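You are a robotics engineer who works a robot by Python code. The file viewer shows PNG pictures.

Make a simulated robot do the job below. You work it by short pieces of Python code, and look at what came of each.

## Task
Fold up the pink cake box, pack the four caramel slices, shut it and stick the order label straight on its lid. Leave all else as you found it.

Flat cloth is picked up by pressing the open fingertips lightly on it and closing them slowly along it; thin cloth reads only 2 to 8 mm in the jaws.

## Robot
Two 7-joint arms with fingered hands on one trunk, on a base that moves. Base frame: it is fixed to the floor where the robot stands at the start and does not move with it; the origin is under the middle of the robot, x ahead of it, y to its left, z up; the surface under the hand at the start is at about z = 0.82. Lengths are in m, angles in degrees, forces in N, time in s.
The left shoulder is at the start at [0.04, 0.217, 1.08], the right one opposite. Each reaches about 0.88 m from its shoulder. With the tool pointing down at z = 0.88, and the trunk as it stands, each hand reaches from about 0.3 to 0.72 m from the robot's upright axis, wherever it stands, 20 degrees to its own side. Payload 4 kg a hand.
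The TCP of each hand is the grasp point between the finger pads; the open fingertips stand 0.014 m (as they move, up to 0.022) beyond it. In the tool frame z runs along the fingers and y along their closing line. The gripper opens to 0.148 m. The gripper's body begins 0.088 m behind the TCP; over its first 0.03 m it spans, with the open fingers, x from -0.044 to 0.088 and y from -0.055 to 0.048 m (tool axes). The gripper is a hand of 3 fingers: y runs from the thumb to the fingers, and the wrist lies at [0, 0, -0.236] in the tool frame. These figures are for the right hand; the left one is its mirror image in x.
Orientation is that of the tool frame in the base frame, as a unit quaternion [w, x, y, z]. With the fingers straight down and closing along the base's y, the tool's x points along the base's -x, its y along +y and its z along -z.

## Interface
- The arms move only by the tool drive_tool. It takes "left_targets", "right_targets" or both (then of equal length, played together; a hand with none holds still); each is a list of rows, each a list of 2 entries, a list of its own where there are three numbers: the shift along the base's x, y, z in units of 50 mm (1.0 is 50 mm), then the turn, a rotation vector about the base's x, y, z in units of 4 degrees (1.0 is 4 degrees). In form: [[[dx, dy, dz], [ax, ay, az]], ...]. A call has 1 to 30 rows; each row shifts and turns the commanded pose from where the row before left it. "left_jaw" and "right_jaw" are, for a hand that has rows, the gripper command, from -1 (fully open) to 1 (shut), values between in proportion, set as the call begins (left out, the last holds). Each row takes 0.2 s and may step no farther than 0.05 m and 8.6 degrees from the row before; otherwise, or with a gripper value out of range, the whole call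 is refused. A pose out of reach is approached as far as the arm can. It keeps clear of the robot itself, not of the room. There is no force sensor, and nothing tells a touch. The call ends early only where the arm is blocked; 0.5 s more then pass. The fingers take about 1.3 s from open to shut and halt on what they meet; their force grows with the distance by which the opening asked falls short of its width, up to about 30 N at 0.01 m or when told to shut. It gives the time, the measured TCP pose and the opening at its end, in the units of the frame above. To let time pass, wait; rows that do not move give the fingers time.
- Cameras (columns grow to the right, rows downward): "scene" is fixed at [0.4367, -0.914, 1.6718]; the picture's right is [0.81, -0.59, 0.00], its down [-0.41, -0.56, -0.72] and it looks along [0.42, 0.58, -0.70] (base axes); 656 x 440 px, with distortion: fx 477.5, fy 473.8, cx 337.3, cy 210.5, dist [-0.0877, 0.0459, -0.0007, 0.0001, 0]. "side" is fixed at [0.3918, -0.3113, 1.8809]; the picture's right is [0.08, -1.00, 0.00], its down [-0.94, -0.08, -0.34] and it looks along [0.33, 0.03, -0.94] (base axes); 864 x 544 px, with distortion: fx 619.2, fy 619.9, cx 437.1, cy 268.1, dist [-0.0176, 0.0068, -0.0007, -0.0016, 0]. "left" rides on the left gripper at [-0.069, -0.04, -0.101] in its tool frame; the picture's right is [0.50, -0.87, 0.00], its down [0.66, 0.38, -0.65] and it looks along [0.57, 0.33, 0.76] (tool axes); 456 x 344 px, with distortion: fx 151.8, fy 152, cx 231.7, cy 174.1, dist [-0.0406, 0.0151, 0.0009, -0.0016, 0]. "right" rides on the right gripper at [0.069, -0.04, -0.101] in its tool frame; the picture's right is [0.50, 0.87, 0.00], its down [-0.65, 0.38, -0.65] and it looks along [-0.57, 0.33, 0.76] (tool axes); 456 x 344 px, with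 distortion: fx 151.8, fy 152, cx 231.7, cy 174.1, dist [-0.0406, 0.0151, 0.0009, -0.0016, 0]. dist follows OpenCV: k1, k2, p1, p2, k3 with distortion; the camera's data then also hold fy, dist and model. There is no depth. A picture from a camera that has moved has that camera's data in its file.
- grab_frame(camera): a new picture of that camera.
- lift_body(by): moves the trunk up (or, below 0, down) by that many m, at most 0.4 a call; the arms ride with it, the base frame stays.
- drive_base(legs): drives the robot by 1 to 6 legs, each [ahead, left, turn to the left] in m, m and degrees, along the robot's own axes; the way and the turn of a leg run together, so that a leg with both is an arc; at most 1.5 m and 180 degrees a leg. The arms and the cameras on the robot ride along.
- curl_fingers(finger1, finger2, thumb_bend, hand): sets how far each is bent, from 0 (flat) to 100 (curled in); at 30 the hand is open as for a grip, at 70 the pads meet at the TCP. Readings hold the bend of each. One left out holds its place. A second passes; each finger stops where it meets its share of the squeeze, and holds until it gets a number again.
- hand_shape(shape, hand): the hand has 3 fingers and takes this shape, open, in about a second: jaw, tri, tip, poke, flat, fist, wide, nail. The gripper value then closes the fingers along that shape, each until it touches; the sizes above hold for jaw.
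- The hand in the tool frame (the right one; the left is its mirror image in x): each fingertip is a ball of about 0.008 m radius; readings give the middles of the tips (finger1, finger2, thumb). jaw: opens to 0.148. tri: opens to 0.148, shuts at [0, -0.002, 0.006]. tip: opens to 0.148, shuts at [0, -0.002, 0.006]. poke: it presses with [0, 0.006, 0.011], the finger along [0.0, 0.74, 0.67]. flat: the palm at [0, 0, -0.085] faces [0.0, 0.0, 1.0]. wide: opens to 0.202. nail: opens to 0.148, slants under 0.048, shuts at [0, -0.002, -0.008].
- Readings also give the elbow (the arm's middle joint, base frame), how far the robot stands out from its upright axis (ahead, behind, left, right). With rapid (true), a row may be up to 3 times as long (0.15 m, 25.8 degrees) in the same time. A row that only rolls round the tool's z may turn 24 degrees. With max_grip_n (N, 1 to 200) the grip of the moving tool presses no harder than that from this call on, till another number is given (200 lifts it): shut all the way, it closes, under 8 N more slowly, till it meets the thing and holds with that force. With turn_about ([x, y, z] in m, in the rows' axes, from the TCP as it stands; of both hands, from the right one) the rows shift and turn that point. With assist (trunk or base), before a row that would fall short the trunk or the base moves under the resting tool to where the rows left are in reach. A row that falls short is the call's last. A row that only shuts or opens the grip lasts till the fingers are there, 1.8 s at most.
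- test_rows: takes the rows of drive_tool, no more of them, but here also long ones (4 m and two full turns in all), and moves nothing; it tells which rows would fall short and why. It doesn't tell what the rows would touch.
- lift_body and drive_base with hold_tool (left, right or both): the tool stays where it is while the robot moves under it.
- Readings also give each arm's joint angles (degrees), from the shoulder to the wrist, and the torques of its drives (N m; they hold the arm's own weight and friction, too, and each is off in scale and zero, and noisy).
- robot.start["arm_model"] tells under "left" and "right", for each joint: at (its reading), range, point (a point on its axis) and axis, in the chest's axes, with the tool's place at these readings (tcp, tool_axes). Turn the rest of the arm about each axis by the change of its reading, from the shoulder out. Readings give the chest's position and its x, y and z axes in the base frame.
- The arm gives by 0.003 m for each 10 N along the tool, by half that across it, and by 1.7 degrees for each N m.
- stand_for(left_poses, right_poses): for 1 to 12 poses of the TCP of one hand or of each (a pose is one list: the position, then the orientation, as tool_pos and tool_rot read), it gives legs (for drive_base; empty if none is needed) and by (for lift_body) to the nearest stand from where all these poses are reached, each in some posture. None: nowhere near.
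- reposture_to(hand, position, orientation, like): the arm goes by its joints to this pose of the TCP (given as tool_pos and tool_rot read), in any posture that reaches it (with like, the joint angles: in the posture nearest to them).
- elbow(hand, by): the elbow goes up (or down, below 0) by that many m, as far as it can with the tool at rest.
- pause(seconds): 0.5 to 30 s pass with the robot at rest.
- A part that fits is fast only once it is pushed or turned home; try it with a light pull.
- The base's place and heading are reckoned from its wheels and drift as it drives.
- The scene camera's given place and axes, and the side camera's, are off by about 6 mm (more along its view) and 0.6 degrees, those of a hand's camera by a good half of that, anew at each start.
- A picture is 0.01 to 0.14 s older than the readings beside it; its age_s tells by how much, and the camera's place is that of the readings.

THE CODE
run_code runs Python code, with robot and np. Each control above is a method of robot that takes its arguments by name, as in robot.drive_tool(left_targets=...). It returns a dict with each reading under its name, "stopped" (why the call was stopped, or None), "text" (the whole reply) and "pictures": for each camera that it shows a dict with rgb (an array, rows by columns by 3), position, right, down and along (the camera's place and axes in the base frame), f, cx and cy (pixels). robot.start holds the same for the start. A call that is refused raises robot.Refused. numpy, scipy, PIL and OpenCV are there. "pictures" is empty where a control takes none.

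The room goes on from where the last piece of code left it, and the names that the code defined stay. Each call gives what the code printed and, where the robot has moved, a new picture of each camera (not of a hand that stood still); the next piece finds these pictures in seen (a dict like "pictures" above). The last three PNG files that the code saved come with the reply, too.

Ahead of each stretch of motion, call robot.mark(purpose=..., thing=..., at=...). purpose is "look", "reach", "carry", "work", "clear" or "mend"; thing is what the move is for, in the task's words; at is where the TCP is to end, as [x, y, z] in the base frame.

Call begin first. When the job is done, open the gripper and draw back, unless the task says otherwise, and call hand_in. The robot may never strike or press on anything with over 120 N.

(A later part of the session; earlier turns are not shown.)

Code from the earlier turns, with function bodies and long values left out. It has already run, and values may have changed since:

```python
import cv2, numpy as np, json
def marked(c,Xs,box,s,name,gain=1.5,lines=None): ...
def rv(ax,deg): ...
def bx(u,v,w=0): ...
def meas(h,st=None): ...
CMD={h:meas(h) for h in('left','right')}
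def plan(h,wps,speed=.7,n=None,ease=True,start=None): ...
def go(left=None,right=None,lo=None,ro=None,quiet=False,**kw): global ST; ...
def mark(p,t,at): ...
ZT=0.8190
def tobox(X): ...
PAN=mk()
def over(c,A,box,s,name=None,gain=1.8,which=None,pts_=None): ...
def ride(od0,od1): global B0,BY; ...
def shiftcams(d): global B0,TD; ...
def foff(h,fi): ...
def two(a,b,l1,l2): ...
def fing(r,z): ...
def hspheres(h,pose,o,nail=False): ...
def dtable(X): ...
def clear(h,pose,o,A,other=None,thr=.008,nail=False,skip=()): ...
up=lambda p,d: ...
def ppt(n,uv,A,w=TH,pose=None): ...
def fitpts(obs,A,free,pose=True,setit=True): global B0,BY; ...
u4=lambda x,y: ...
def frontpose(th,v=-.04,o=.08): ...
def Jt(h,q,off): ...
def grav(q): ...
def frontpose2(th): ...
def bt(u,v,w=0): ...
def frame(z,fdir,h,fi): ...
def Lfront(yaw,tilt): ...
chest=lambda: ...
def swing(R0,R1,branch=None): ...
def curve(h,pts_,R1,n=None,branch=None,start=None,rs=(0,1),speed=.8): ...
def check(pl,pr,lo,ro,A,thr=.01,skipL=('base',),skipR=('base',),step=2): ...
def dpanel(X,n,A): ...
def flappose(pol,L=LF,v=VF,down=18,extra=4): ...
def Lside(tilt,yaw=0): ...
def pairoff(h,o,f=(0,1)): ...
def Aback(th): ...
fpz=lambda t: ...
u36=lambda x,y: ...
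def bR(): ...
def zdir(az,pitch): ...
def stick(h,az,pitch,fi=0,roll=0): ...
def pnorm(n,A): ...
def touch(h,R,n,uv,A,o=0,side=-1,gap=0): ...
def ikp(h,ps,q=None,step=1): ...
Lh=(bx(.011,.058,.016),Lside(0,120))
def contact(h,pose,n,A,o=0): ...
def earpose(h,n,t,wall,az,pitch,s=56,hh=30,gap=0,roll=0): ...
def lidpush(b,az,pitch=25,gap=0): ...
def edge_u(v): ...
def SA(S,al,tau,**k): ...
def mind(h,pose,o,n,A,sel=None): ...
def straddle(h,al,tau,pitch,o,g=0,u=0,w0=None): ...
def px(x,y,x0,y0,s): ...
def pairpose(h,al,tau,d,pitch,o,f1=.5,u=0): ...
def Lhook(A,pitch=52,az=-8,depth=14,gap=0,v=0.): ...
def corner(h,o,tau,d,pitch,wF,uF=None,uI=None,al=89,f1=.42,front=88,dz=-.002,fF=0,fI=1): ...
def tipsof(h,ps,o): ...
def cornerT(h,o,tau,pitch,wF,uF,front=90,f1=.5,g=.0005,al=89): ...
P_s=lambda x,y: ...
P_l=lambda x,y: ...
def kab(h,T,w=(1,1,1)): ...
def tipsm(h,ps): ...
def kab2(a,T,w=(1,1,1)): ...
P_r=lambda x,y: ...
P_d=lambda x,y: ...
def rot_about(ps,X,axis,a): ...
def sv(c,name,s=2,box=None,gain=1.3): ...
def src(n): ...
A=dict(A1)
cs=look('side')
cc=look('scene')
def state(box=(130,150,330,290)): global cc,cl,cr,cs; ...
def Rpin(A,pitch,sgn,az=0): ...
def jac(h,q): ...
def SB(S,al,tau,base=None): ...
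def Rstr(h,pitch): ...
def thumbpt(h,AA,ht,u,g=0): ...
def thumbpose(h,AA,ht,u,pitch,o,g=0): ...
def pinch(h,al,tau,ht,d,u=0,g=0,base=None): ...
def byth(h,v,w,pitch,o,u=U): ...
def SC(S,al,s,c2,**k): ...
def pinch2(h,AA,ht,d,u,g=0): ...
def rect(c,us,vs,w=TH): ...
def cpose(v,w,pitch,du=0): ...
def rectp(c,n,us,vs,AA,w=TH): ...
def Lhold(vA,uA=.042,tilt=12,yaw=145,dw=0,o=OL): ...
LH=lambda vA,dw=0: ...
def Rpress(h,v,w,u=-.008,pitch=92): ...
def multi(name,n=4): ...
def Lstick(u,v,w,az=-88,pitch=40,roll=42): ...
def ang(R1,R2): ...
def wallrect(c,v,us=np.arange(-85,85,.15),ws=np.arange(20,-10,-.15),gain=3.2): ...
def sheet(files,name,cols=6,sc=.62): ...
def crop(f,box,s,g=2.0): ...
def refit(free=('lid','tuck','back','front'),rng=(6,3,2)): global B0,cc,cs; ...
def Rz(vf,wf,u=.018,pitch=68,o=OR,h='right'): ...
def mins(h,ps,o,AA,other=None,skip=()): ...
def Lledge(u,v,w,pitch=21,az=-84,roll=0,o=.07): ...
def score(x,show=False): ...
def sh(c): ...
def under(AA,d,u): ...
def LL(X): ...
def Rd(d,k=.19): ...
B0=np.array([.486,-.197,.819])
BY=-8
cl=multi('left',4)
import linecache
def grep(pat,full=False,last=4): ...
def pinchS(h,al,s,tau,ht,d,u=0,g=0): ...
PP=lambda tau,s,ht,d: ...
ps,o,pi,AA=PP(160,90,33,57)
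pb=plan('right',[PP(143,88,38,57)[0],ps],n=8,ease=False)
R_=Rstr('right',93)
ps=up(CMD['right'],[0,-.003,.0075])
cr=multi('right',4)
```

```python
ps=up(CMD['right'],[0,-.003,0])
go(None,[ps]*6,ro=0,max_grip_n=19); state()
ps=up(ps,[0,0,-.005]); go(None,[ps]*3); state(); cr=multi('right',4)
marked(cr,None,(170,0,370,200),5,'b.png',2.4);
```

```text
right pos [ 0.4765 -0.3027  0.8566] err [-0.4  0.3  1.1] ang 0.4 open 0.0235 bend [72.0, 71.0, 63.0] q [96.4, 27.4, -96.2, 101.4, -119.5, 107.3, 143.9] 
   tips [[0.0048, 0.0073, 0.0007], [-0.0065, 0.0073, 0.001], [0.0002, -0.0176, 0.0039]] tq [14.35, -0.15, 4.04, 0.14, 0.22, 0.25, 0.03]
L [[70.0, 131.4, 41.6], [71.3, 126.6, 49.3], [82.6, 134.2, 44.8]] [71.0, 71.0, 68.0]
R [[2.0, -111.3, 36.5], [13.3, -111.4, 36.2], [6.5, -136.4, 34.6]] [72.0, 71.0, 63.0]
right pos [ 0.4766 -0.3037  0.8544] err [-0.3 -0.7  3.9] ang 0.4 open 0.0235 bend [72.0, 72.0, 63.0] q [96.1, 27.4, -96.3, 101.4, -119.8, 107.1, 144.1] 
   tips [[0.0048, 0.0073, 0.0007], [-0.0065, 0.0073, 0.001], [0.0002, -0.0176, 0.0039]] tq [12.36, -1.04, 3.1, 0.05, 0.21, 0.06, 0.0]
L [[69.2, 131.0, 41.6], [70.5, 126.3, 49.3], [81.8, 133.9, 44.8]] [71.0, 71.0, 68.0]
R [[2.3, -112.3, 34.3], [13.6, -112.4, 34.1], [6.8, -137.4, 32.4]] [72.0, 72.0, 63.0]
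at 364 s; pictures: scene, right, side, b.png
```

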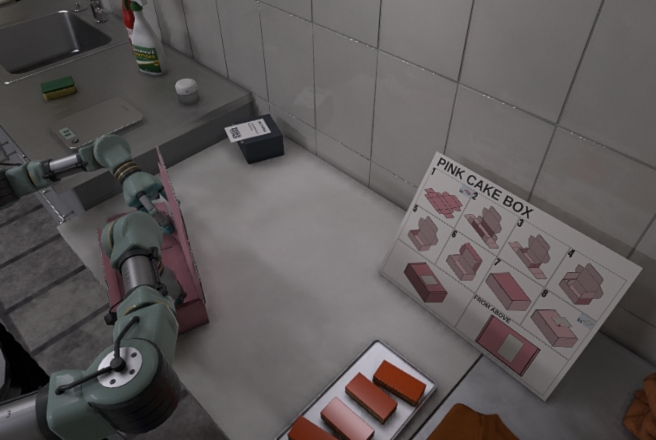

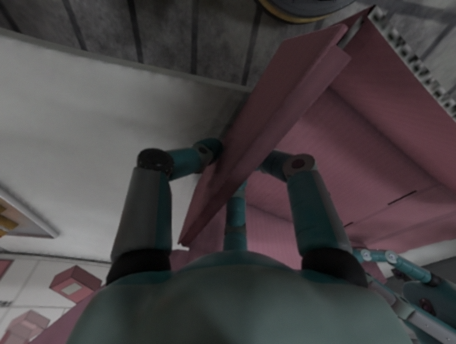

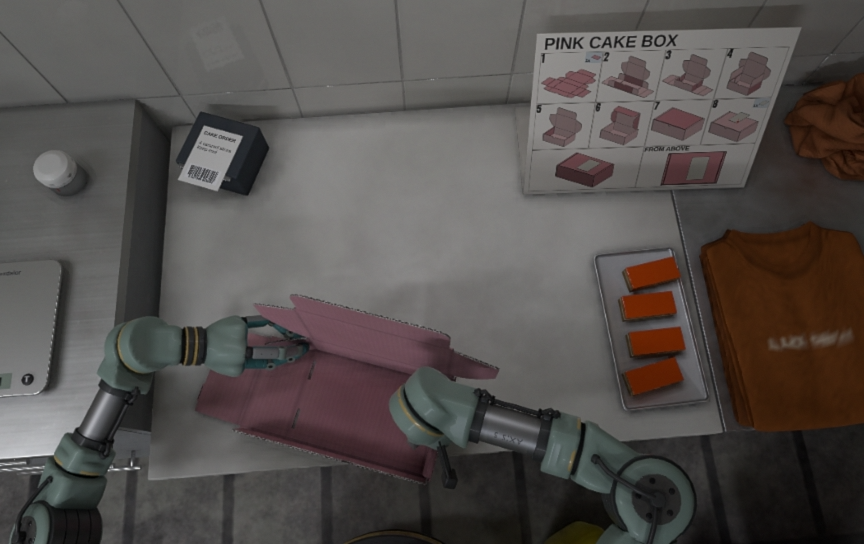

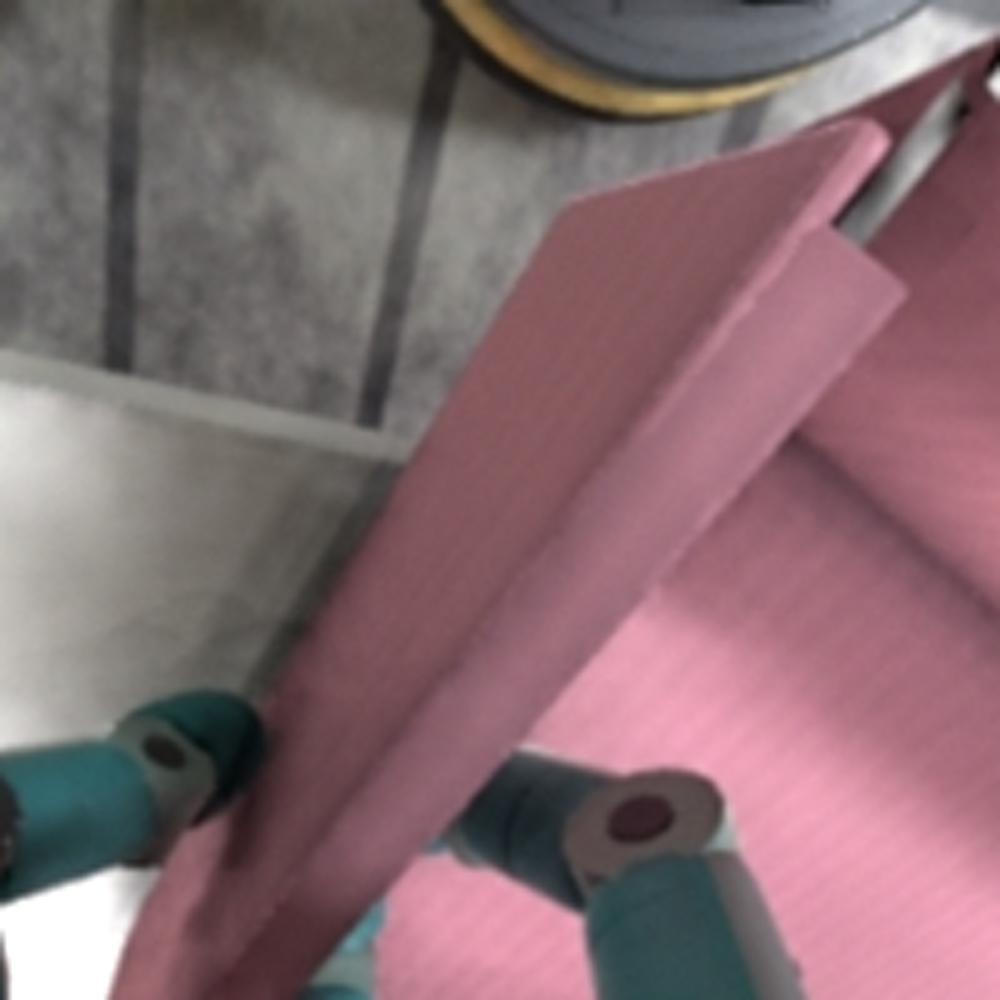

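```python
ps=up(CMD['right'],[0,.003,.004]); mark('clear','pink cake box (right wall)',ps[0])
go(None,[up(CMD['right'],[0,0,.002]),ps,ps,ps],ro=.062); refit(); state(); cr=multi('right',4)
over(cr,A,(100,0,380,260),3.5,'c.png',2.0); marked(cr,None,(170,0,370,200),5,'b.png',2.4);
```

```text
right pos [ 0.4774 -0.3008  0.8561] err [-0.  -0.7  1.6] ang 0.3 open 0.0622 bend [53.0, 53.0, 53.0] q [96.3, 26.9, -96.3, 100.9, -119.6, 107.4, 143.9] 
   tips [[0.0336, 0.0192, 0.006], [-0.0336, 0.0188, 0.0065], [-0.0003, -0.0403, 0.0058]] tq [14.18, -0.81, 4.27, 0.17, 0.14, 0.01, 0.04]
fit 586 rms 0.98 [ 0.4882 -0.19   -9.7401 -4.5848  3.4654 90.1208 87.305 ] ('lid', 'tuck', 'back', 'front')
L [[69.1, 132.7, 41.6], [70.4, 127.9, 49.3], [81.7, 135.5, 44.8]] [71.0, 71.0, 68.0]
R [[-26.8, -95.9, 30.2], [40.4, -96.5, 29.6], [6.9, -155.4, 33.4]] [53.0, 53.0, 53.0]
at 365 s; pictures: scene, right, side, c.png, b.png
```

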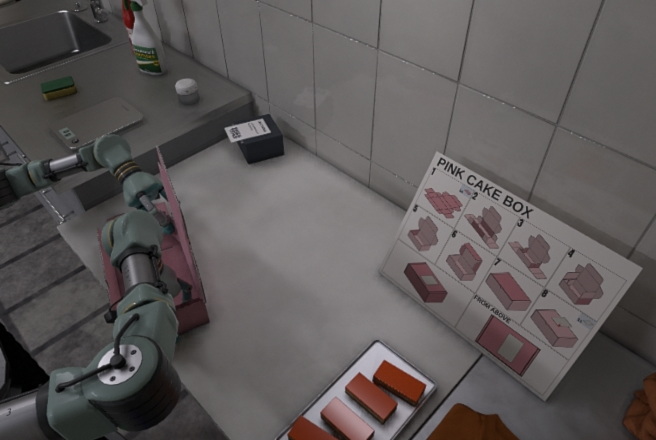

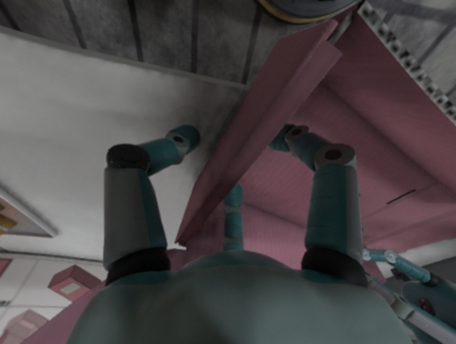

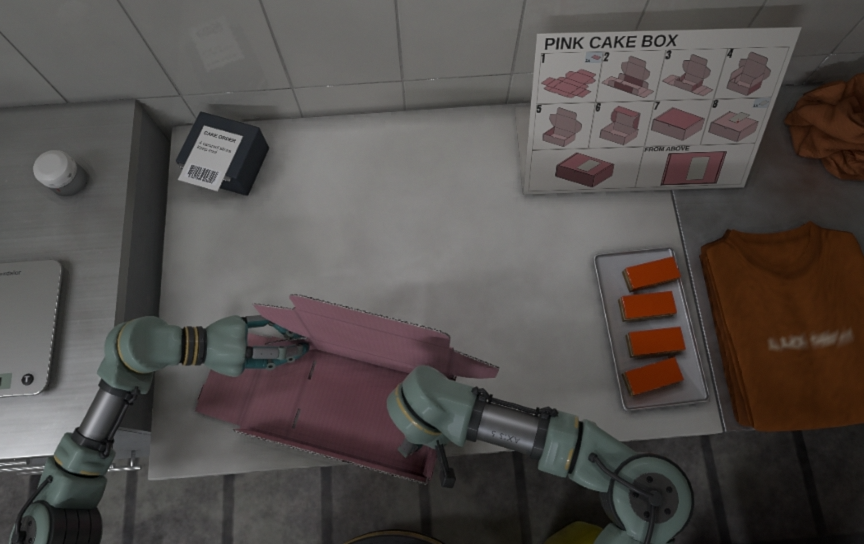

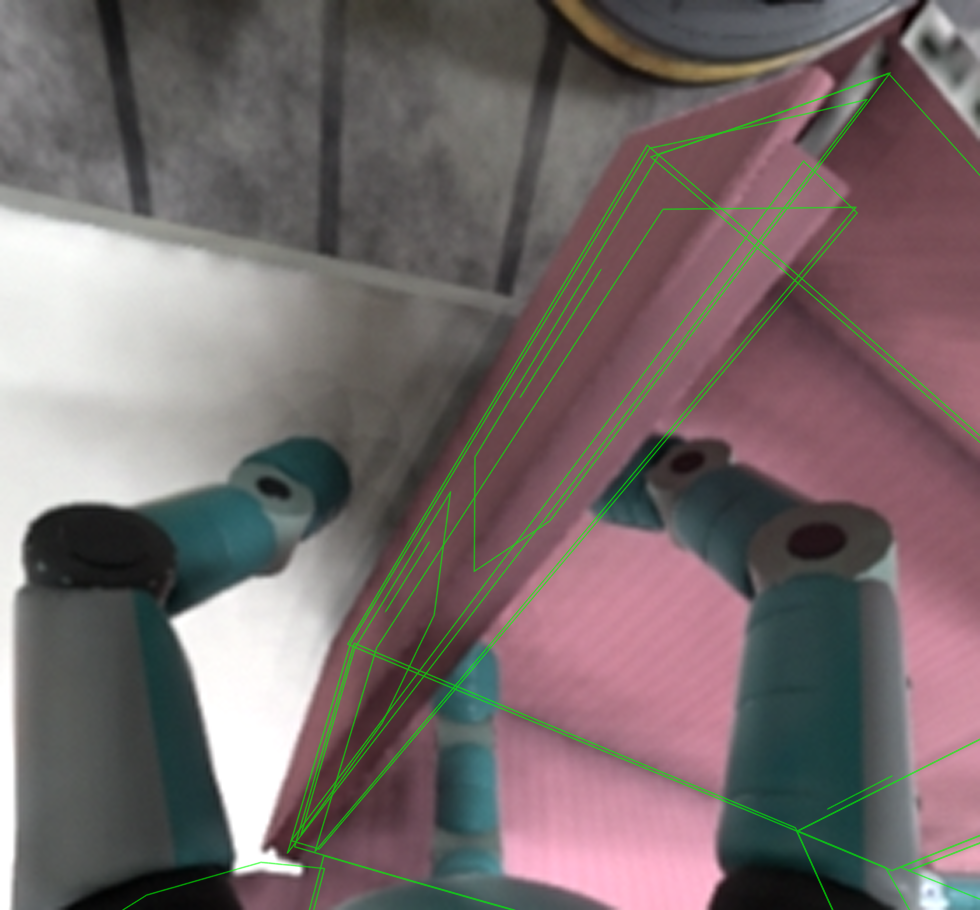

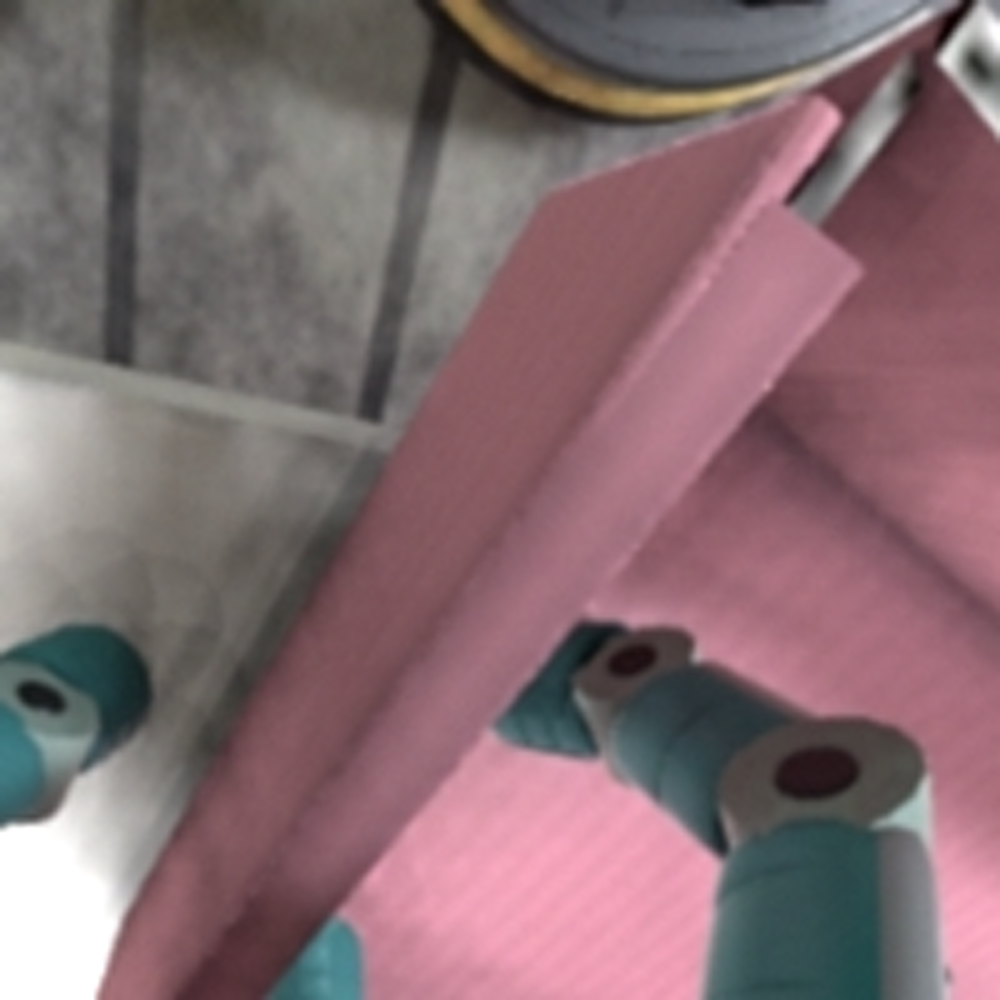

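```python
Rgrip=CMD['right']
ps=up(rot_about(Rgrip,bx(.007,-.155,.033),bR()[:,0],0),[0,.017,0]); mark('look','pink cake box (right tabs)',ps[0])
go(None,plan('right',[ps],n=2)); state(); cr=multi('right',4)
marked(cr,None,(170,0,370,200),5,'b.png',2.4); marked(multi('side',4),None,(360,400,480,500),8,'a.png',2.4);
```

```text
right pos [ 0.4788 -0.2831  0.8561] err [-1.5  0.2  1.6] ang 0.4 open 0.0627 bend [53.0, 53.0, 53.0] q [96.0, 24.2, -96.1, 98.6, -119.6, 107.5, 144.4] 
   tips [[0.0336, 0.0192, 0.006], [-0.0336, 0.0188, 0.0065], [-0.0003, -0.0403, 0.0058]] tq [14.57, -1.06, 4.66, 0.01, 0.13, -0.19, -0.01]
L [[69.1, 132.7, 41.6], [70.4, 127.9, 49.3], [81.7, 135.5, 44.8]] [71.0, 71.0, 68.0]
R [[-28.4, -78.2, 30.0], [38.8, -78.9, 29.6], [5.3, -137.7, 33.5]] [53.0, 53.0, 53.0]
at 366 s; pictures: scene, right, side, b.png, a.png
```

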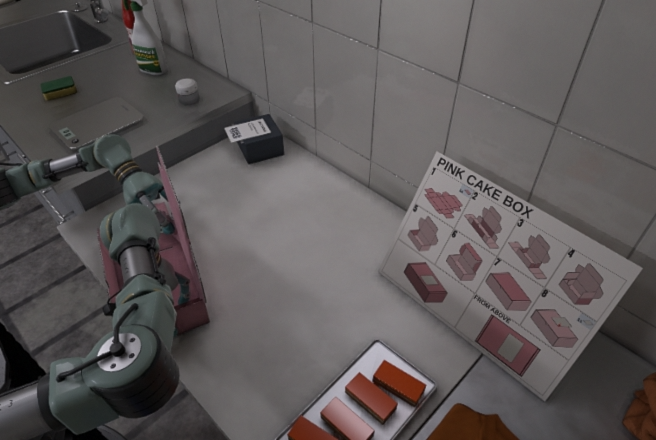

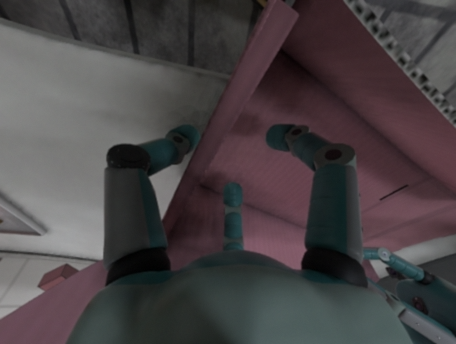

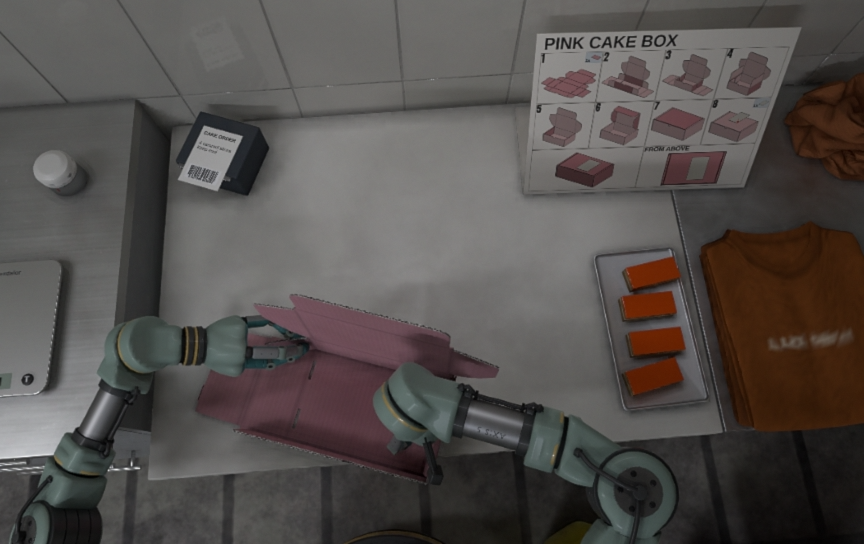

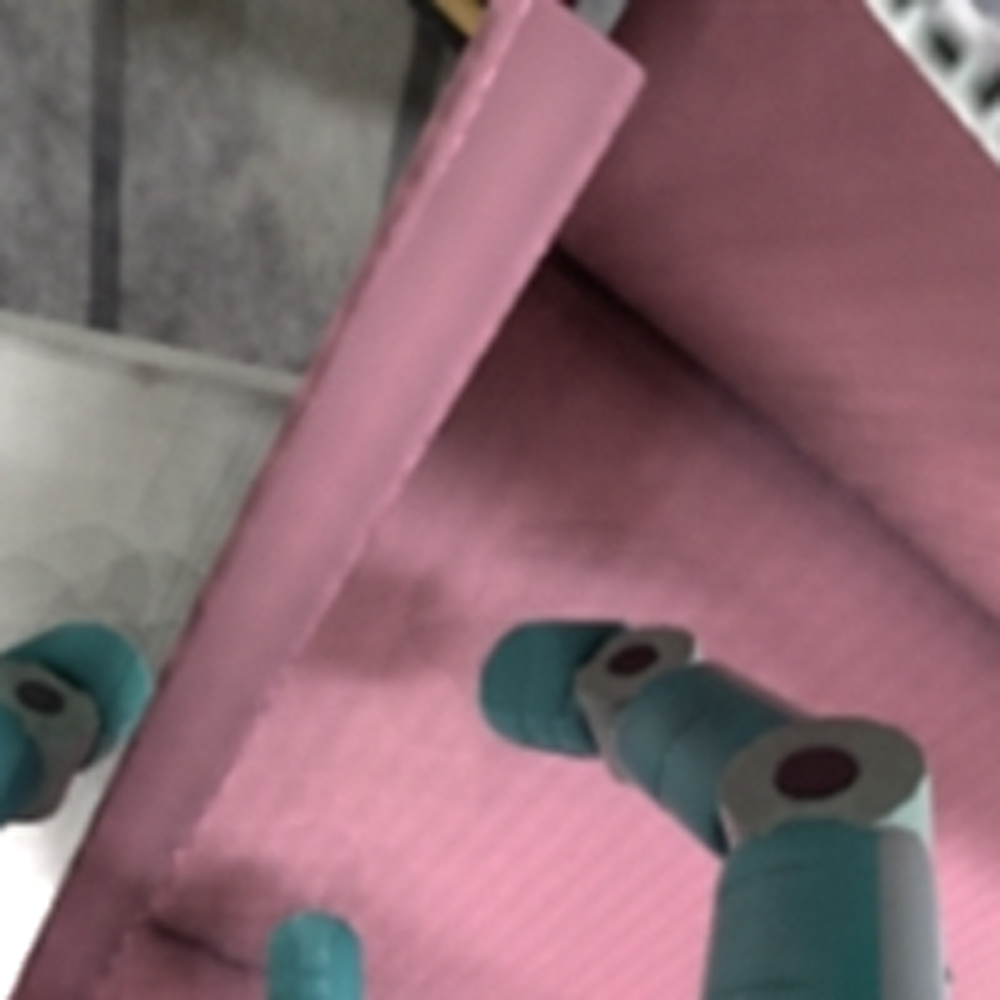

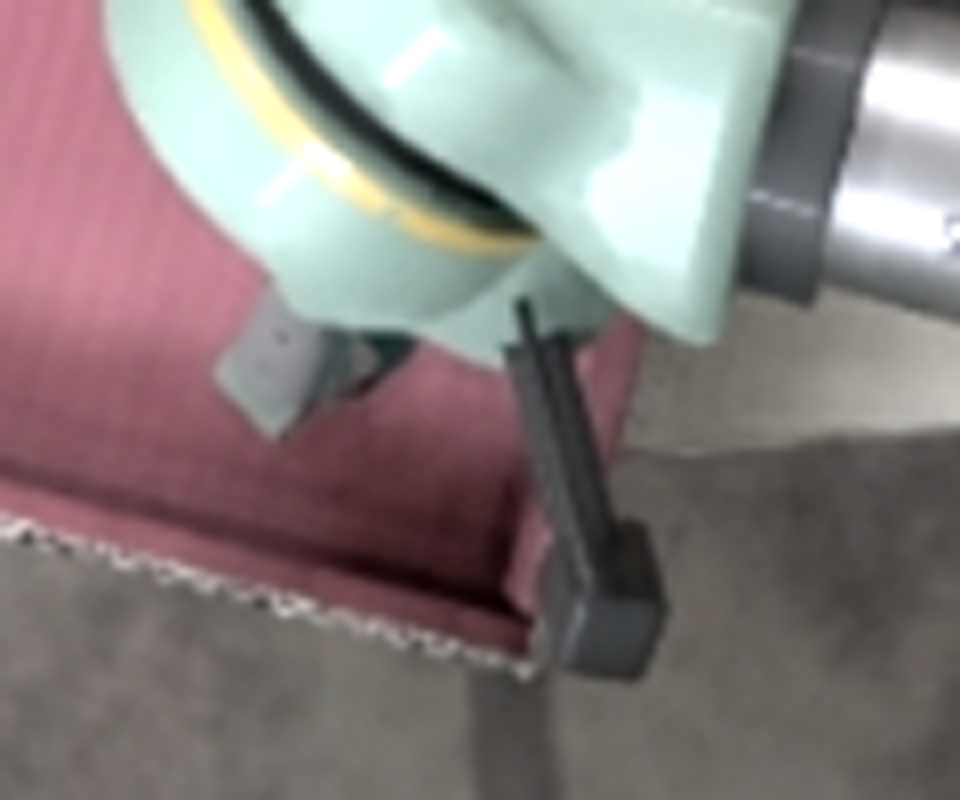

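```python
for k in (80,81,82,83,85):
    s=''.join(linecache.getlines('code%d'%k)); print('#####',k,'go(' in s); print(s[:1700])
print(tobox(Lh[0]),PAN['flapL'],PAN['lid'],PAN['tuck'],PAN['back'],PAN['front'],sep='\n')
```

```text
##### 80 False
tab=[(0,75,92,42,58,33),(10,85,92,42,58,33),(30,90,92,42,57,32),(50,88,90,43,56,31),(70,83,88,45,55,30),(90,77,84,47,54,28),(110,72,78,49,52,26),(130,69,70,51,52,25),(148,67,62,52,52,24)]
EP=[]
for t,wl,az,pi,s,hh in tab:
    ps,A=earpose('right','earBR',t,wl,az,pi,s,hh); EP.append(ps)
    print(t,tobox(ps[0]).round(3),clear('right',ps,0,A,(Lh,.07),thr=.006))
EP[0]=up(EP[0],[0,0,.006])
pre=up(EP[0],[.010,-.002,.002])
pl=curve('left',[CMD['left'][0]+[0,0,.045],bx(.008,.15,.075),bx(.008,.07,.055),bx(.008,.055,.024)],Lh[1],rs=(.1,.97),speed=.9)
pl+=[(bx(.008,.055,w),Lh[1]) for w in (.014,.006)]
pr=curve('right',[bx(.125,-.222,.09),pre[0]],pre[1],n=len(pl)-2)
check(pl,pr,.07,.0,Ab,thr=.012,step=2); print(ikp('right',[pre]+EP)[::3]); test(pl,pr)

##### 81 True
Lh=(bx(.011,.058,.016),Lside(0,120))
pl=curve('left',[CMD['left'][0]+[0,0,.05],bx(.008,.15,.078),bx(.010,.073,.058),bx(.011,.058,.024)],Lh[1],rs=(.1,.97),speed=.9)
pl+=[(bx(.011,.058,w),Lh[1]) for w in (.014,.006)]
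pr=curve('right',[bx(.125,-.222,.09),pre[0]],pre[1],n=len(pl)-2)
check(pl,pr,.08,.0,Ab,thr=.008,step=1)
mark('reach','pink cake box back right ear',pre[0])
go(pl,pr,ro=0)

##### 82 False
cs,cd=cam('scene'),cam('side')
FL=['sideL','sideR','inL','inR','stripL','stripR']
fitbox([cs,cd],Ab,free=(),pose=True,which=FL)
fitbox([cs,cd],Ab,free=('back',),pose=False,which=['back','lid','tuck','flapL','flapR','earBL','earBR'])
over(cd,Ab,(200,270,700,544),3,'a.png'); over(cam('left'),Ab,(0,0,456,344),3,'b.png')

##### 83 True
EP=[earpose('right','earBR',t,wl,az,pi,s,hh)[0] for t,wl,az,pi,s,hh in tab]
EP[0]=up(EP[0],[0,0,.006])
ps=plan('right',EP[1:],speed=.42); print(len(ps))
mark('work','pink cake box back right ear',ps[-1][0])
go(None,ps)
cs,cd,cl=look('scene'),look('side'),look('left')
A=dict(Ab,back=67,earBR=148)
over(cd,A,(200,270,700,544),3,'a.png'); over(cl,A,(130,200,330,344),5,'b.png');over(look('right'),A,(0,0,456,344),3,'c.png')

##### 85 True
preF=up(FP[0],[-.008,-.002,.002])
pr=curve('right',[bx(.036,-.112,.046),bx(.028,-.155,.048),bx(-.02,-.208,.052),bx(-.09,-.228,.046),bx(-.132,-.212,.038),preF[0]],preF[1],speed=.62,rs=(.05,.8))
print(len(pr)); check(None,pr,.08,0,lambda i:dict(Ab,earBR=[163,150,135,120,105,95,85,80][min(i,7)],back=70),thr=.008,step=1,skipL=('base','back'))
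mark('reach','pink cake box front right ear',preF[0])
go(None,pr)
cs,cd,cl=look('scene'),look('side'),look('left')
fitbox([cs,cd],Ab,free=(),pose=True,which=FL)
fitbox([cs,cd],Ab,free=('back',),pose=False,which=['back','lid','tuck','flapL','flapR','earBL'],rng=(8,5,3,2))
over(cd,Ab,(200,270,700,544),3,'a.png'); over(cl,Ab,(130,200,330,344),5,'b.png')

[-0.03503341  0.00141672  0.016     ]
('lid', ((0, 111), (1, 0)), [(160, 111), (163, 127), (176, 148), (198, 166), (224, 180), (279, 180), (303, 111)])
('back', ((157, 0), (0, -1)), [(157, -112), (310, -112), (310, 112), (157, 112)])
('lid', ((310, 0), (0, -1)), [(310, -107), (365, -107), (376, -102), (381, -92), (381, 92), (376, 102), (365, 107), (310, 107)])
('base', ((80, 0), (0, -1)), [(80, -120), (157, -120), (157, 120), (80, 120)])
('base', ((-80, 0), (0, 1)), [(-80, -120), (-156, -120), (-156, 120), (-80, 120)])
at 366 s; pictures: none, as the robot has not moved
```

```python
Bnow=(B0.copy(),BY)
def setbox(eu_tip,yaw,yc):
    global B0,BY
    BY=yaw; B0=np.array([.47,yc,ZT])
    for _ in range(4): B0[0]+=(edge_u(.283)-eu_tip)/np.cos(np.radians(yaw))*np.cos(np.radians(yaw-9.2))
Ab=dict(front=88,back=88,lid=-3,flapR=3,tuck=2,earBR=90,earFR=90,sideR=90,stripR=90,inR=90)
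def dcounter(X):
    f=np.c_[.35-X[:,0],(.21+(X[:,0]-.4)*.144)-X[:,1],X[:,2]-.90]; return np.linalg.norm(np.maximum(f,0),axis=1)+np.minimum(f.max(1),0)
tabB=[(20,89,-92,42,58,33,0),(35,90,-92,42,57,32,0),(50,89,-90,43,56,31,0),(70,88,-86,44,55,30,0),(90,86,-80,45,54,28,0),(110,85,-72,46,53,26,0),(130,85,-64,47,53,25,0),(152,85,-56,48,53,24,0)]
tabF=[(0,86,-92,42,58,33,0),(10,88,-92,42,58,31,0),(30,90,-92,42,57,28,0),(50,90,-94,42,56,26,0),(70,89,-96,42,56,24,0),(90,87,-100,42,56,21,4),(110,85,-106,44,56,18,12),(130,85,-111,46,56,16,20),(152,85,-114,49,56,16,24)]
def seqL(show=False):
    out=[]
    for n,tb in(('earBL',tabB),('earFL',tabF)):
        for t,wl,az,pi,s,hh,ro in tb:
            ps,AA=earpose('left',n,t,wl,az,pi,s,hh,roll=ro); out.append((n+str(t),ps,AA,n))
    A0=dict(Ab,earBL=90,earFL=89)
    for al,tau,az,pi,u,d in [(0,0,-44,12,-63,60),(6,14,-46,12,-59,56),(16,20,-53,12,-54,55),(30,22,-64,14,-42,54),(45,22,-77,18,-23,52),(62,23,-88,24,-4,50)]:
        AA=dict(A0,sideL=al,stripL=tau/2,inL=tau/2); out.append(('lift%d'%al,touch('left',stick('left',az,pi,2),'inL',(u,208+d),AA),AA,'inL'))
    return out
for eu,yaw,yc in [(-.035,12,-.20),(-.035,16,-.19),(-.035,12,-.17)]:
    setbox(eu,yaw,yc); print('==',B0.round(4),yaw,[round(edge_u(v),3) for v in(-.12,0,.12,.283)])
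    S_=seqL(); Q=ikp('left',[s[1] for s in S_])
    for (nm,ps,AA,n),(q,e) in zip(S_,Q):
        if nm in('earBL20','earBL152','earFL0','earFL152') or nm[:4]=='lift':
            X,r,l=hspheres('left',ps,0); print(nm,q,e,'cnt %.0f'%((dcounter(X)-r).min()*1000),clear('left',ps,0,AA,None,thr=.008,skip=(n,)))
B0,BY=Bnow[0].copy(),Bnow[1]
```

```text
== [ 0.4583 -0.2     0.819 ] 12 [-0.055, -0.049, -0.043, -0.035]
earBL20 [ 62.  50. -57.  87. -94.  86.  98.] 0.0 cnt 59 
earBL152 [  51.   38.  -48.  124. -151.   93.  170.] 0.0036 cnt 180 front:cam -7 | earFL:cam -10
earFL0 [  30.   65.  -32.  136. -103.   74.  129.] 0.0 cnt 90 
earFL152 [  60.   39.  -57.  107. -108.   96.   80.] 0.0 cnt 166 base:f2m 6,f2d 6 | table:f2m 8,f2d 7
lift0 [ -34.   51.    6.  132. -103.   16.  138.] 0.0002 cnt 84 
lift6 [ -34.   54.   10.  135. -103.   20.  142.] 0.0 cnt 79 
lift16 [-31.  61.  12. 133. -84.  23. 128.] 0.0 cnt 65 
lift30 [-16.  67.   7. 130. -74.  35. 120.] 0.0 cnt 58 
lift45 [ 16.  68. -15. 121. -73.  54. 116.] 0.0 cnt 46 
lift62 [ 42.  59. -30. 113. -82.  73. 115.] 0.0001 cnt 82 
== [ 0.4764 -0.19    0.819 ] 16 [-0.083, -0.069, -0.054, -0.035]
earBL20 [ 61.  51. -55.  88. -94.  83. 102.] 0.0 cnt 54 
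earBL152 [  50.   37.  -46.  123. -154.   96.  170.] 0.0031 cnt 178 front:cam -7 | earFL:cam -10
earFL0 [  27.   63.  -27.  137. -108.   76.  134.] 0.0 cnt 93 
earFL152 [  58.   39.  -54.  106. -110.   97.   83.] 0.0 cnt 160 base:f2m 6,f2d 6 | table:f2m 8,f2d 7
lift0 [ -33.   40.   12.  135. -115.   28.  141.] 0.0 cnt 88 
lift6 [ -31.   43.   15.  137. -116.   32.  145.] 0.0 cnt 83 
lift16 [ -29.   52.   16.  136. -102.   32.  139.] 0.0002 cnt 70 
lift30 [-17.  61.  11. 132. -87.  39. 131.] 0.0 cnt 62 
lift45 [ 11.  66.  -9. 123. -80.  53. 123.] 0.0 cnt 51 
lift62 [ 39.  59. -26. 114. -85.  72. 119.] 0.0001 cnt 81 
== [ 0.4534 -0.17    0.819 ] 12 [-0.055, -0.049, -0.043, -0.035]
earBL20 [ 62.  52. -57.  85. -92.  88.  93.] 0.0001 cnt 47 
earBL152 [  51.   44.  -49.  124. -145.   88.  170.] 0.0032 cnt 155 front:cam -7 | earFL:cam -10
earFL0 [ 29.  73. -34. 134. -94.  68. 122.] 0.0 cnt 78 
earFL152 [  60.   43.  -57.  107. -105.   96.   77.] 0.0 cnt 141 base:f2m 6,f2d 6 | table:f2m 8,f2d 7
lift0 [-40.  57.  10. 129. -66.  12. 107.] 0.0001 cnt 64 
lift6 [-42.  62.  14. 131. -64.  11. 110.] 0.0 cnt 60 
lift16 [-39.  64.  19. 130. -62.  23. 107.] 0.0001 cnt 50 
lift30 [-27.  72.  14. 126. -56.  35. 104.] 0.0 cnt 42 
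lift45 [ 14.  75. -17. 118. -60.  51. 104.] 0.0001 cnt 47 
lift62 [ 42.  64. -32. 110. -76.  73. 108.] 0.0001 cnt 77
at 366 s; pictures: none, as the robot has not moved
```

```python
setbox(-.035,15,-.185); Btar=(B0.copy(),BY)
for az,ro in [(-56,20),(-62,10),(-62,20),(-66,10),(-66,20)]:
    ps,AA=earpose('left','earBL',152,85,az,48,53,24,roll=ro); print(az,ro,ikp('left',[S_[0][1],ps])[-1],clear('left',ps,0,AA,None,thr=.015,skip=('earBL','base')),contact('left',ps,'earBL',AA))
B0,BY=Bnow[0].copy(),Bnow[1]
th=Btar[1]-BY; Rt=rv([0,0,1],th); Pv=np.r_[np.linalg.solve(np.eye(2)-Rt[:2,:2],Btar[0][:2]-Rt[:2,:2]@B0[:2]),ZT]; print('pivot',tobox(Pv),Btar)
OH=.07; Rr=Rstr('right',90); c=tobox(Pv)
H0=(bx(c[0]+.004,c[1]+.002,.016),Rr)
pr=curve('right',[up(CMD['right'],[0,-.004,.062])[0],bx(.003,-.070,.105),bx(H0[0][0]*0+c[0]+.004,c[1]-.002,.075),H0[0]],Rr,speed=.7)
check(None,pr,0,OH,dict(A,sideR=90,stripR=90,inR=90),thr=.005,skipL=tuple(PAN),step=1)
H1=rot_about(H0,Pv,[0,0,1],th); L1=rot_about(CMD['left'],Pv,[0,0,1],th)
print(len(pr),ikp('right',[H0,H1]),ikp('left',[L1]))
```

```text
-56 20 (array([  62.,   45.,  -63.,  123., -145.,   80.,  165.]), np.float64(0.0)) earFL:cam -13 | table:f2m 15 ('f1m', array([129., 162.]))
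-62 10 (array([  61.,   46.,  -62.,  121., -138.,   77.,  166.]), np.float64(0.0)) earFL:cam -12 | table:f2m 14,f2d 15 ('f1m', array([127., 159.]))
-62 20 (array([  62.,   46.,  -63.,  121., -137.,   76.,  156.]), np.float64(0.0)) earFL:cam -6 ('f1m', array([129., 163.]))
-66 10 (array([  61.,   46.,  -61.,  119., -133.,   75.,  160.]), np.float64(0.0001)) earFL:cam -7 | table:f2m 14 ('f1m', array([127., 160.]))
-66 20 (array([  62.,   46.,  -62.,  119., -132.,   75.,  150.]), np.float64(0.0)) earFL:cam -1 ('f1m', array([129., 164.]))
pivot [-0.00555413 -0.04523583  0.        ] (array([ 0.4707048, -0.185    ,  0.819    ]), 15)
4 L[  ] R[ stripR:f2m 2 | inR:f2m 2 ]
5 L[  ] R[ stripR:f2p -1,f2m 1 | inR:f2p -1,f2m 0 ]
6 L[  ] R[ stripR:f2p 5 | inR:f2p -2,f2m 1 | table:f0d 2,f1d 2,f2d 2 ]
7 [(array([  92.,   18.,  -94.,   93., -121.,  104.,  147.]), np.float64(0.0)), (array([  94.,   17.,  -97.,   93., -118.,  101.,  124.]), np.float64(0.0002))] [(array([  45.,   55.,  -47.,  112., -110.,   51.,   60.]), np.float64(0.0001))]
at 366 s; pictures: none, as the robot has not moved
```

```python
B0,BY=Btar[0].copy(),Btar[1]
Hb=(bx(0,-.034,.010),Rstr('right',90))
res=[]
for az in (-60,-66,-72,-78):
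  for pi in (48,54,60):
    for ro in (15,30,45):
        ps,AA=earpose('left','earBL',152,85,az,pi,54,24,roll=ro)
        m=mins('left',ps,0,AA,(Hb,OH),skip=[('earBL','*'),('base','*')]); k=min(m,key=m.get)
        res.append((round(m[k]*1000),az,pi,ro,k,contact('left',ps,'earBL',AA)))
for r_ in sorted(res,key=lambda t:-t[0])[:14]: print(r_)
B0,BY=Bnow[0].copy(),Bnow[1]
```

```text
(24, -66, 60, 45, ('sideL', 'f2m'), ('f1m', array([129., 178.])))
(24, -72, 60, 45, ('sideL', 'f2m'), ('f1m', array([129., 180.])))
(22, -66, 54, 45, ('sideL', 'f2m'), ('f1m', array([130., 177.])))
(22, -72, 54, 45, ('sideL', 'f2m'), ('f1m', array([130., 178.])))
(22, -72, 60, 30, ('sideL', 'f2m'), ('f1m', array([128., 174.])))
(22, -78, 60, 30, ('lid', 'f1p'), ('f1m', array([128., 176.])))
(21, -72, 48, 45, ('sideL', 'f2m'), ('f1m', array([131., 176.])))
(21, -78, 60, 45, ('back', 'f2p'), ('f1m', array([129., 181.])))
(20, -66, 48, 45, ('sideL', 'f2m'), ('f1m', array([131., 175.])))
(20, -78, 54, 30, ('sideL', 'f2m'), ('f1m', array([129., 174.])))
(20, -78, 54, 45, ('back', 'f2m'), ('f1m', array([130., 179.])))
(19, -60, 60, 45, ('earFL', 'cam'), ('f1m', array([129., 177.])))
(19, -72, 54, 30, ('sideL', 'f2m'), ('f1m', array([129., 172.])))
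(18, -78, 48, 45, ('back', 'f2m'), ('f1m', array([131., 177.])))
at 366 s; pictures: none, as the robot has not moved
```

```python
H0=(bx(0,-.034,.016),Rr); H0p=(bx(0,-.034,.0125),Rr)
pr=curve('right',[up(CMD['right'],[0,-.004,.066])[0],bx(.003,-.066,.108),bx(0,-.034,.080),bx(0,-.034,.030),H0p[0]],Rr,speed=.7)
check(None,pr,0,OH,dict(A,sideR=90,stripR=90,inR=90),thr=.004,skipL=tuple(PAN),skipR=('base',),step=1)
mark('reach','pink cake box (hold the base)',H0p[0])
Lr=up(CMD['left'],[.002,0,.006])
go(plan('left',[Lr],n=3),pr,ro=OH)
N=9; ss=(1-np.cos(np.pi*np.arange(1,N+1)/N))/2
mark('carry','pink cake box (turn left panel over the table edge)',rot_about(Lr,Pv,[0,0,1],th)[0])
go([rot_about(Lr,Pv,[0,0,1],th*s) for s in ss],[rot_about(H0p,Pv,[0,0,1],th*s) for s in ss])
B0,BY=Btar[0].copy(),Btar[1]; A.update(sideR=90,stripR=90,inR=90,earBL=20)
refit(rng=(10,6,3,2)); state(); print([round(edge_u(v),3) for v in(-.12,0,.12,.283)])
over(sh(cs),A,(200,230,540,520),3,'b.png',1.5); over(cr,A,(0,0,456,344),2.5,'a.png',1.6);
```

```text
7 L[  ] R[ table:f0d -2,f1d -2,f2d -2 ]
left pos [ 0.584  -0.0657  0.8668] err [1.5 0.  1.3] ang 0.7 open 0.0027 bend [71.0, 71.0, 68.0] q [62.4, 36.3, -53.1, 71.2, -88.2, 80.9, 4.3] 
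   tips [[-0.0039, 0.0034, 0.0052], [0.0052, 0.0041, 0.0057], [0.0001, -0.0093, 0.0054]] tq [15.14, 3.53, 4.71, 3.97, 0.51, -0.13, -0.12]
right pos [ 0.4843 -0.2197  0.8385] err [-0.1  0.3  7. ] ang 0.3 open 0.0697 bend [52.0, 51.0, 51.0] q [92.6, 16.7, -94.3, 93.0, -120.8, 104.4, 148.0] 
   tips [[0.0373, 0.0213, 0.0057], [-0.0363, 0.0208, 0.0059], [-0.0003, -0.0427, 0.0068]] tq [12.0, -0.23, 2.71, 0.78, -0.07, -0.13, 0.09]
left pos [ 0.5071 -0.036   0.8664] err [3.1 0.7 0.9] ang 0.3 open 0.0027 bend [71.0, 71.0, 68.0] q [44.3, 54.0, -44.5, 112.9, -110.2, 53.6, 59.5] 
   tips [[-0.0051, 0.0033, 0.0048], [0.0052, 0.0041, 0.0057], [0.0001, -0.0093, 0.0054]] tq [9.91, 8.26, 5.13, 4.89, 0.8, 0.02, -0.01]
right pos [ 0.4789 -0.2169  0.8367] err [-0.6  0.9  5.2] ang 0.6 open 0.0711 bend [50.0, 52.0, 51.0] q [94.1, 16.3, -96.6, 93.5, -117.7, 101.1, 125.7] 
   tips [[0.0375, 0.0222, 0.006], [-0.0366, 0.0206, 0.0058], [0.0004, -0.0432, 0.0056]] tq [11.53, 0.58, 1.52, -0.05, -0.71, -0.41, 0.02]
fit 583 rms 0.94 [ 0.4762 -0.1907 14.5833 -9.8125 20.3022 93.1843 87.5555] ('lid', 'tuck', 'back', 'front')
L [[63.5, 136.3, 40.6], [65.1, 130.6, 49.1], [76.4, 138.2, 44.7]] [71.0, 71.0, 68.0]
R [[-44.3, -6.6, 12.0], [29.8, -8.2, 11.9], [-7.2, -72.0, 11.8]] [50.0, 52.0, 51.0]
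[-0.082, -0.071, -0.059, -0.044]
at 370 s; pictures: scene, right, left, side, b.png, a.png
```

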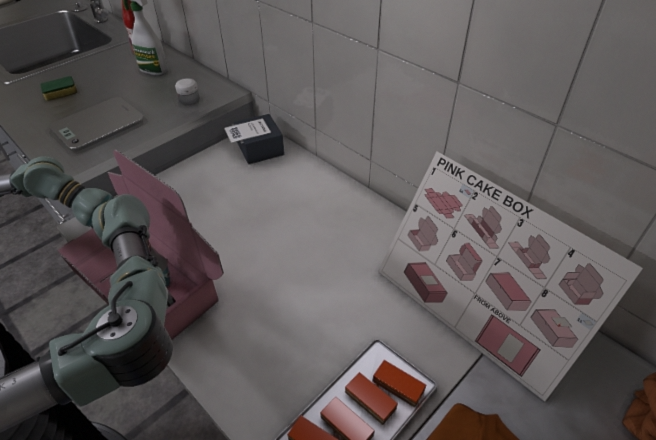

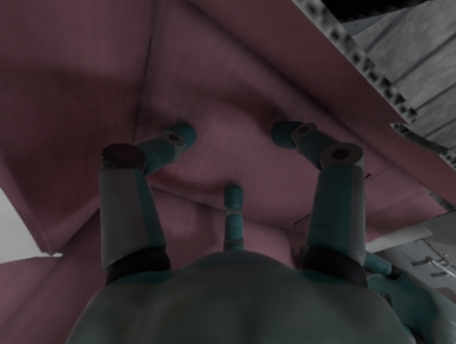

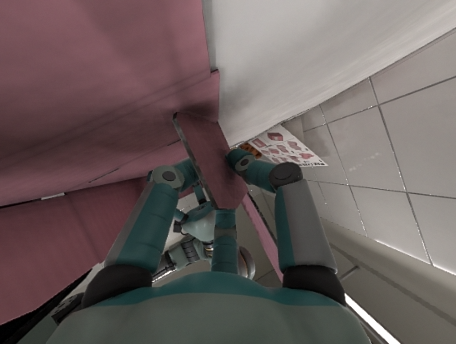

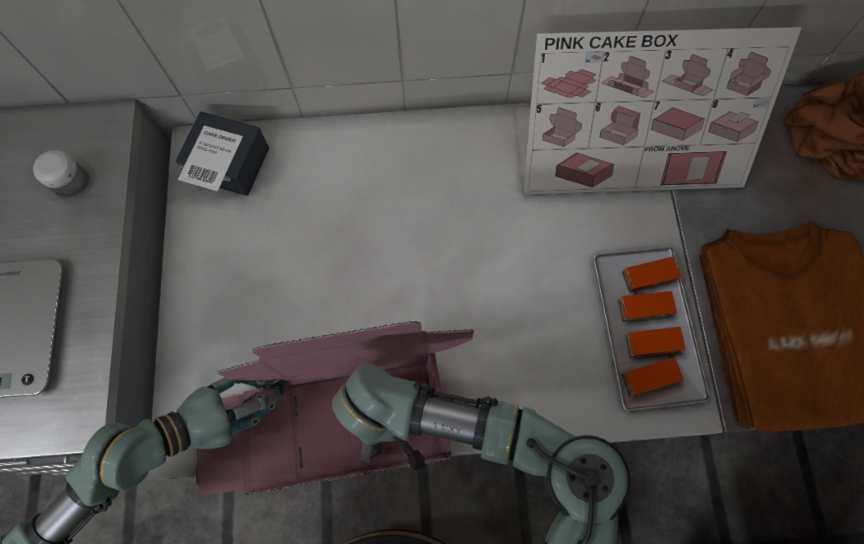

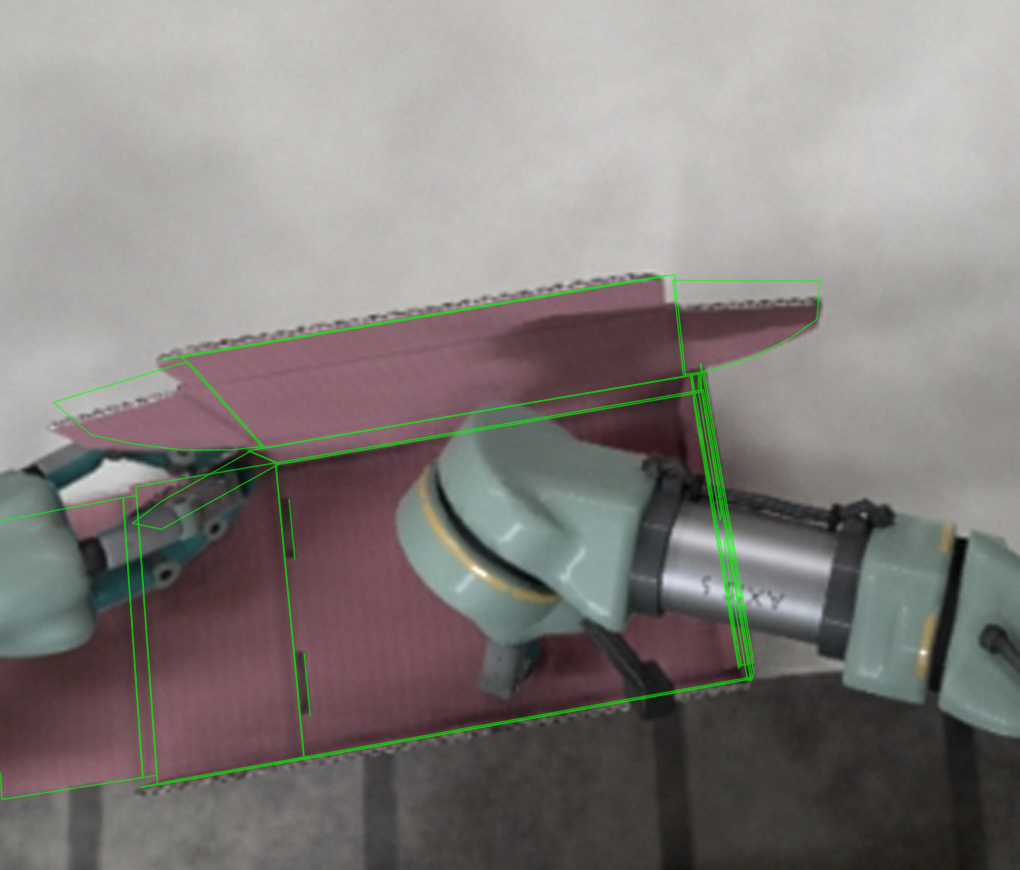

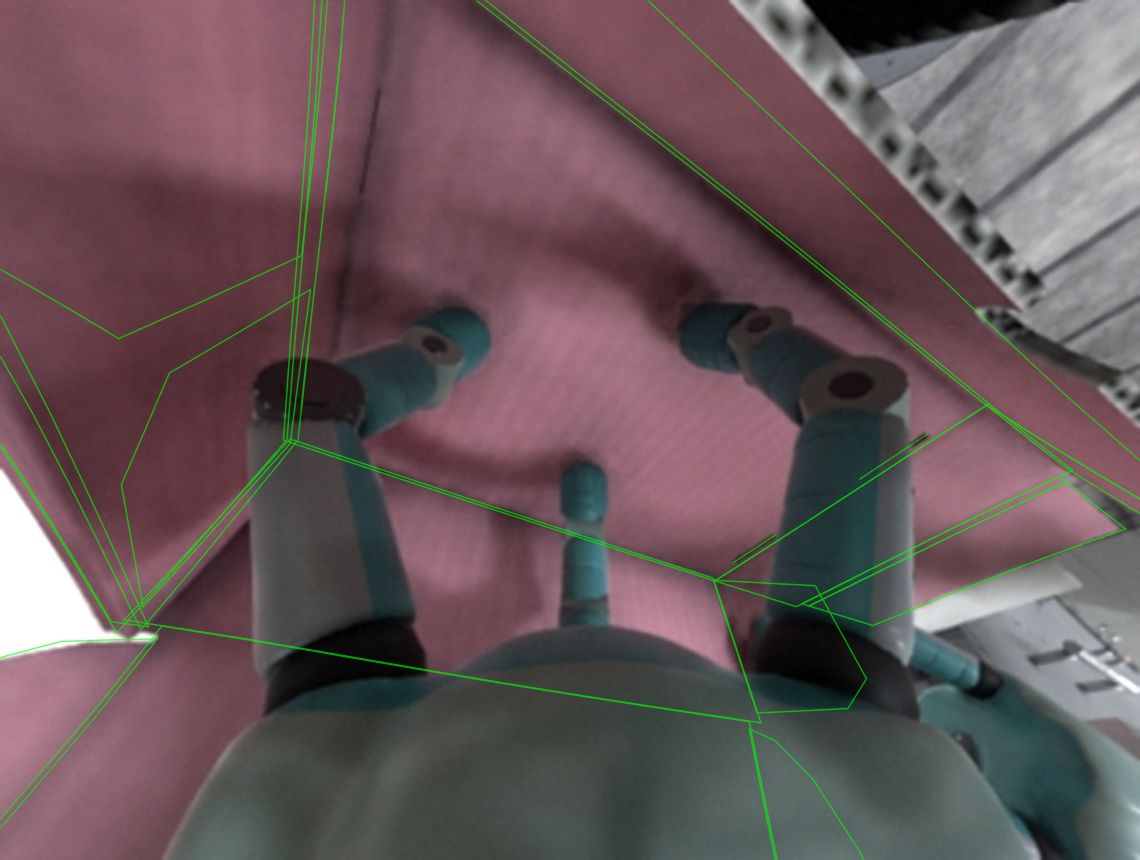

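```python
B0,BY=Btar[0].copy()+[.003,.002,0],Btar[1]; A.update(back=92,lid=-2,tuck=2,front=87.5,flapL=0,flapR=2)
refit(rng=(6,4,2)); state(); print([round(edge_u(v),3) for v in(-.12,0,.12,.283)])
over(sh(cs),A,(180,280,520,520),3.2,'b.png',1.5); over(cr,A,(0,0,456,344),2.5,'a.png',1.6); over(sh(cc),A,(40,130,260,360),4,'c.png',1.7)
print(clear('right',meas('right'),OH,A,None,thr=.02))
```

```text
fit 654 rms 0.84 [ 0.4764 -0.1896 14.7329 -2.1729  0.1379 92.4967 87.328 ] ('lid', 'tuck', 'back', 'front')
L [[63.4, 135.0, 40.6], [65.0, 129.3, 49.1], [76.3, 136.9, 44.7]] [71.0, 71.0, 68.0]
R [[-44.8, -7.6, 12.0], [29.3, -9.4, 11.9], [-7.8, -73.1, 11.8]] [50.0, 52.0, 51.0]
[-0.083, -0.071, -0.06, -0.044]
base:f0m 19,f0d 2,f1m 18,f1d 2,f2m 18,f2d 1 | front:f0p 10,f0m 13,f0d 20 | back:f1p 19 | earFR:f2p 16,f2m 19 | earBR:f2p 19 | sideR:f2p 18 | stripR:f2p 16 | inR:f2p 11,f2m 14 | table:f0d 4,f1d 3,f2m 20,f2d 3
at 370 s; pictures: b.png, a.png, c.png
```

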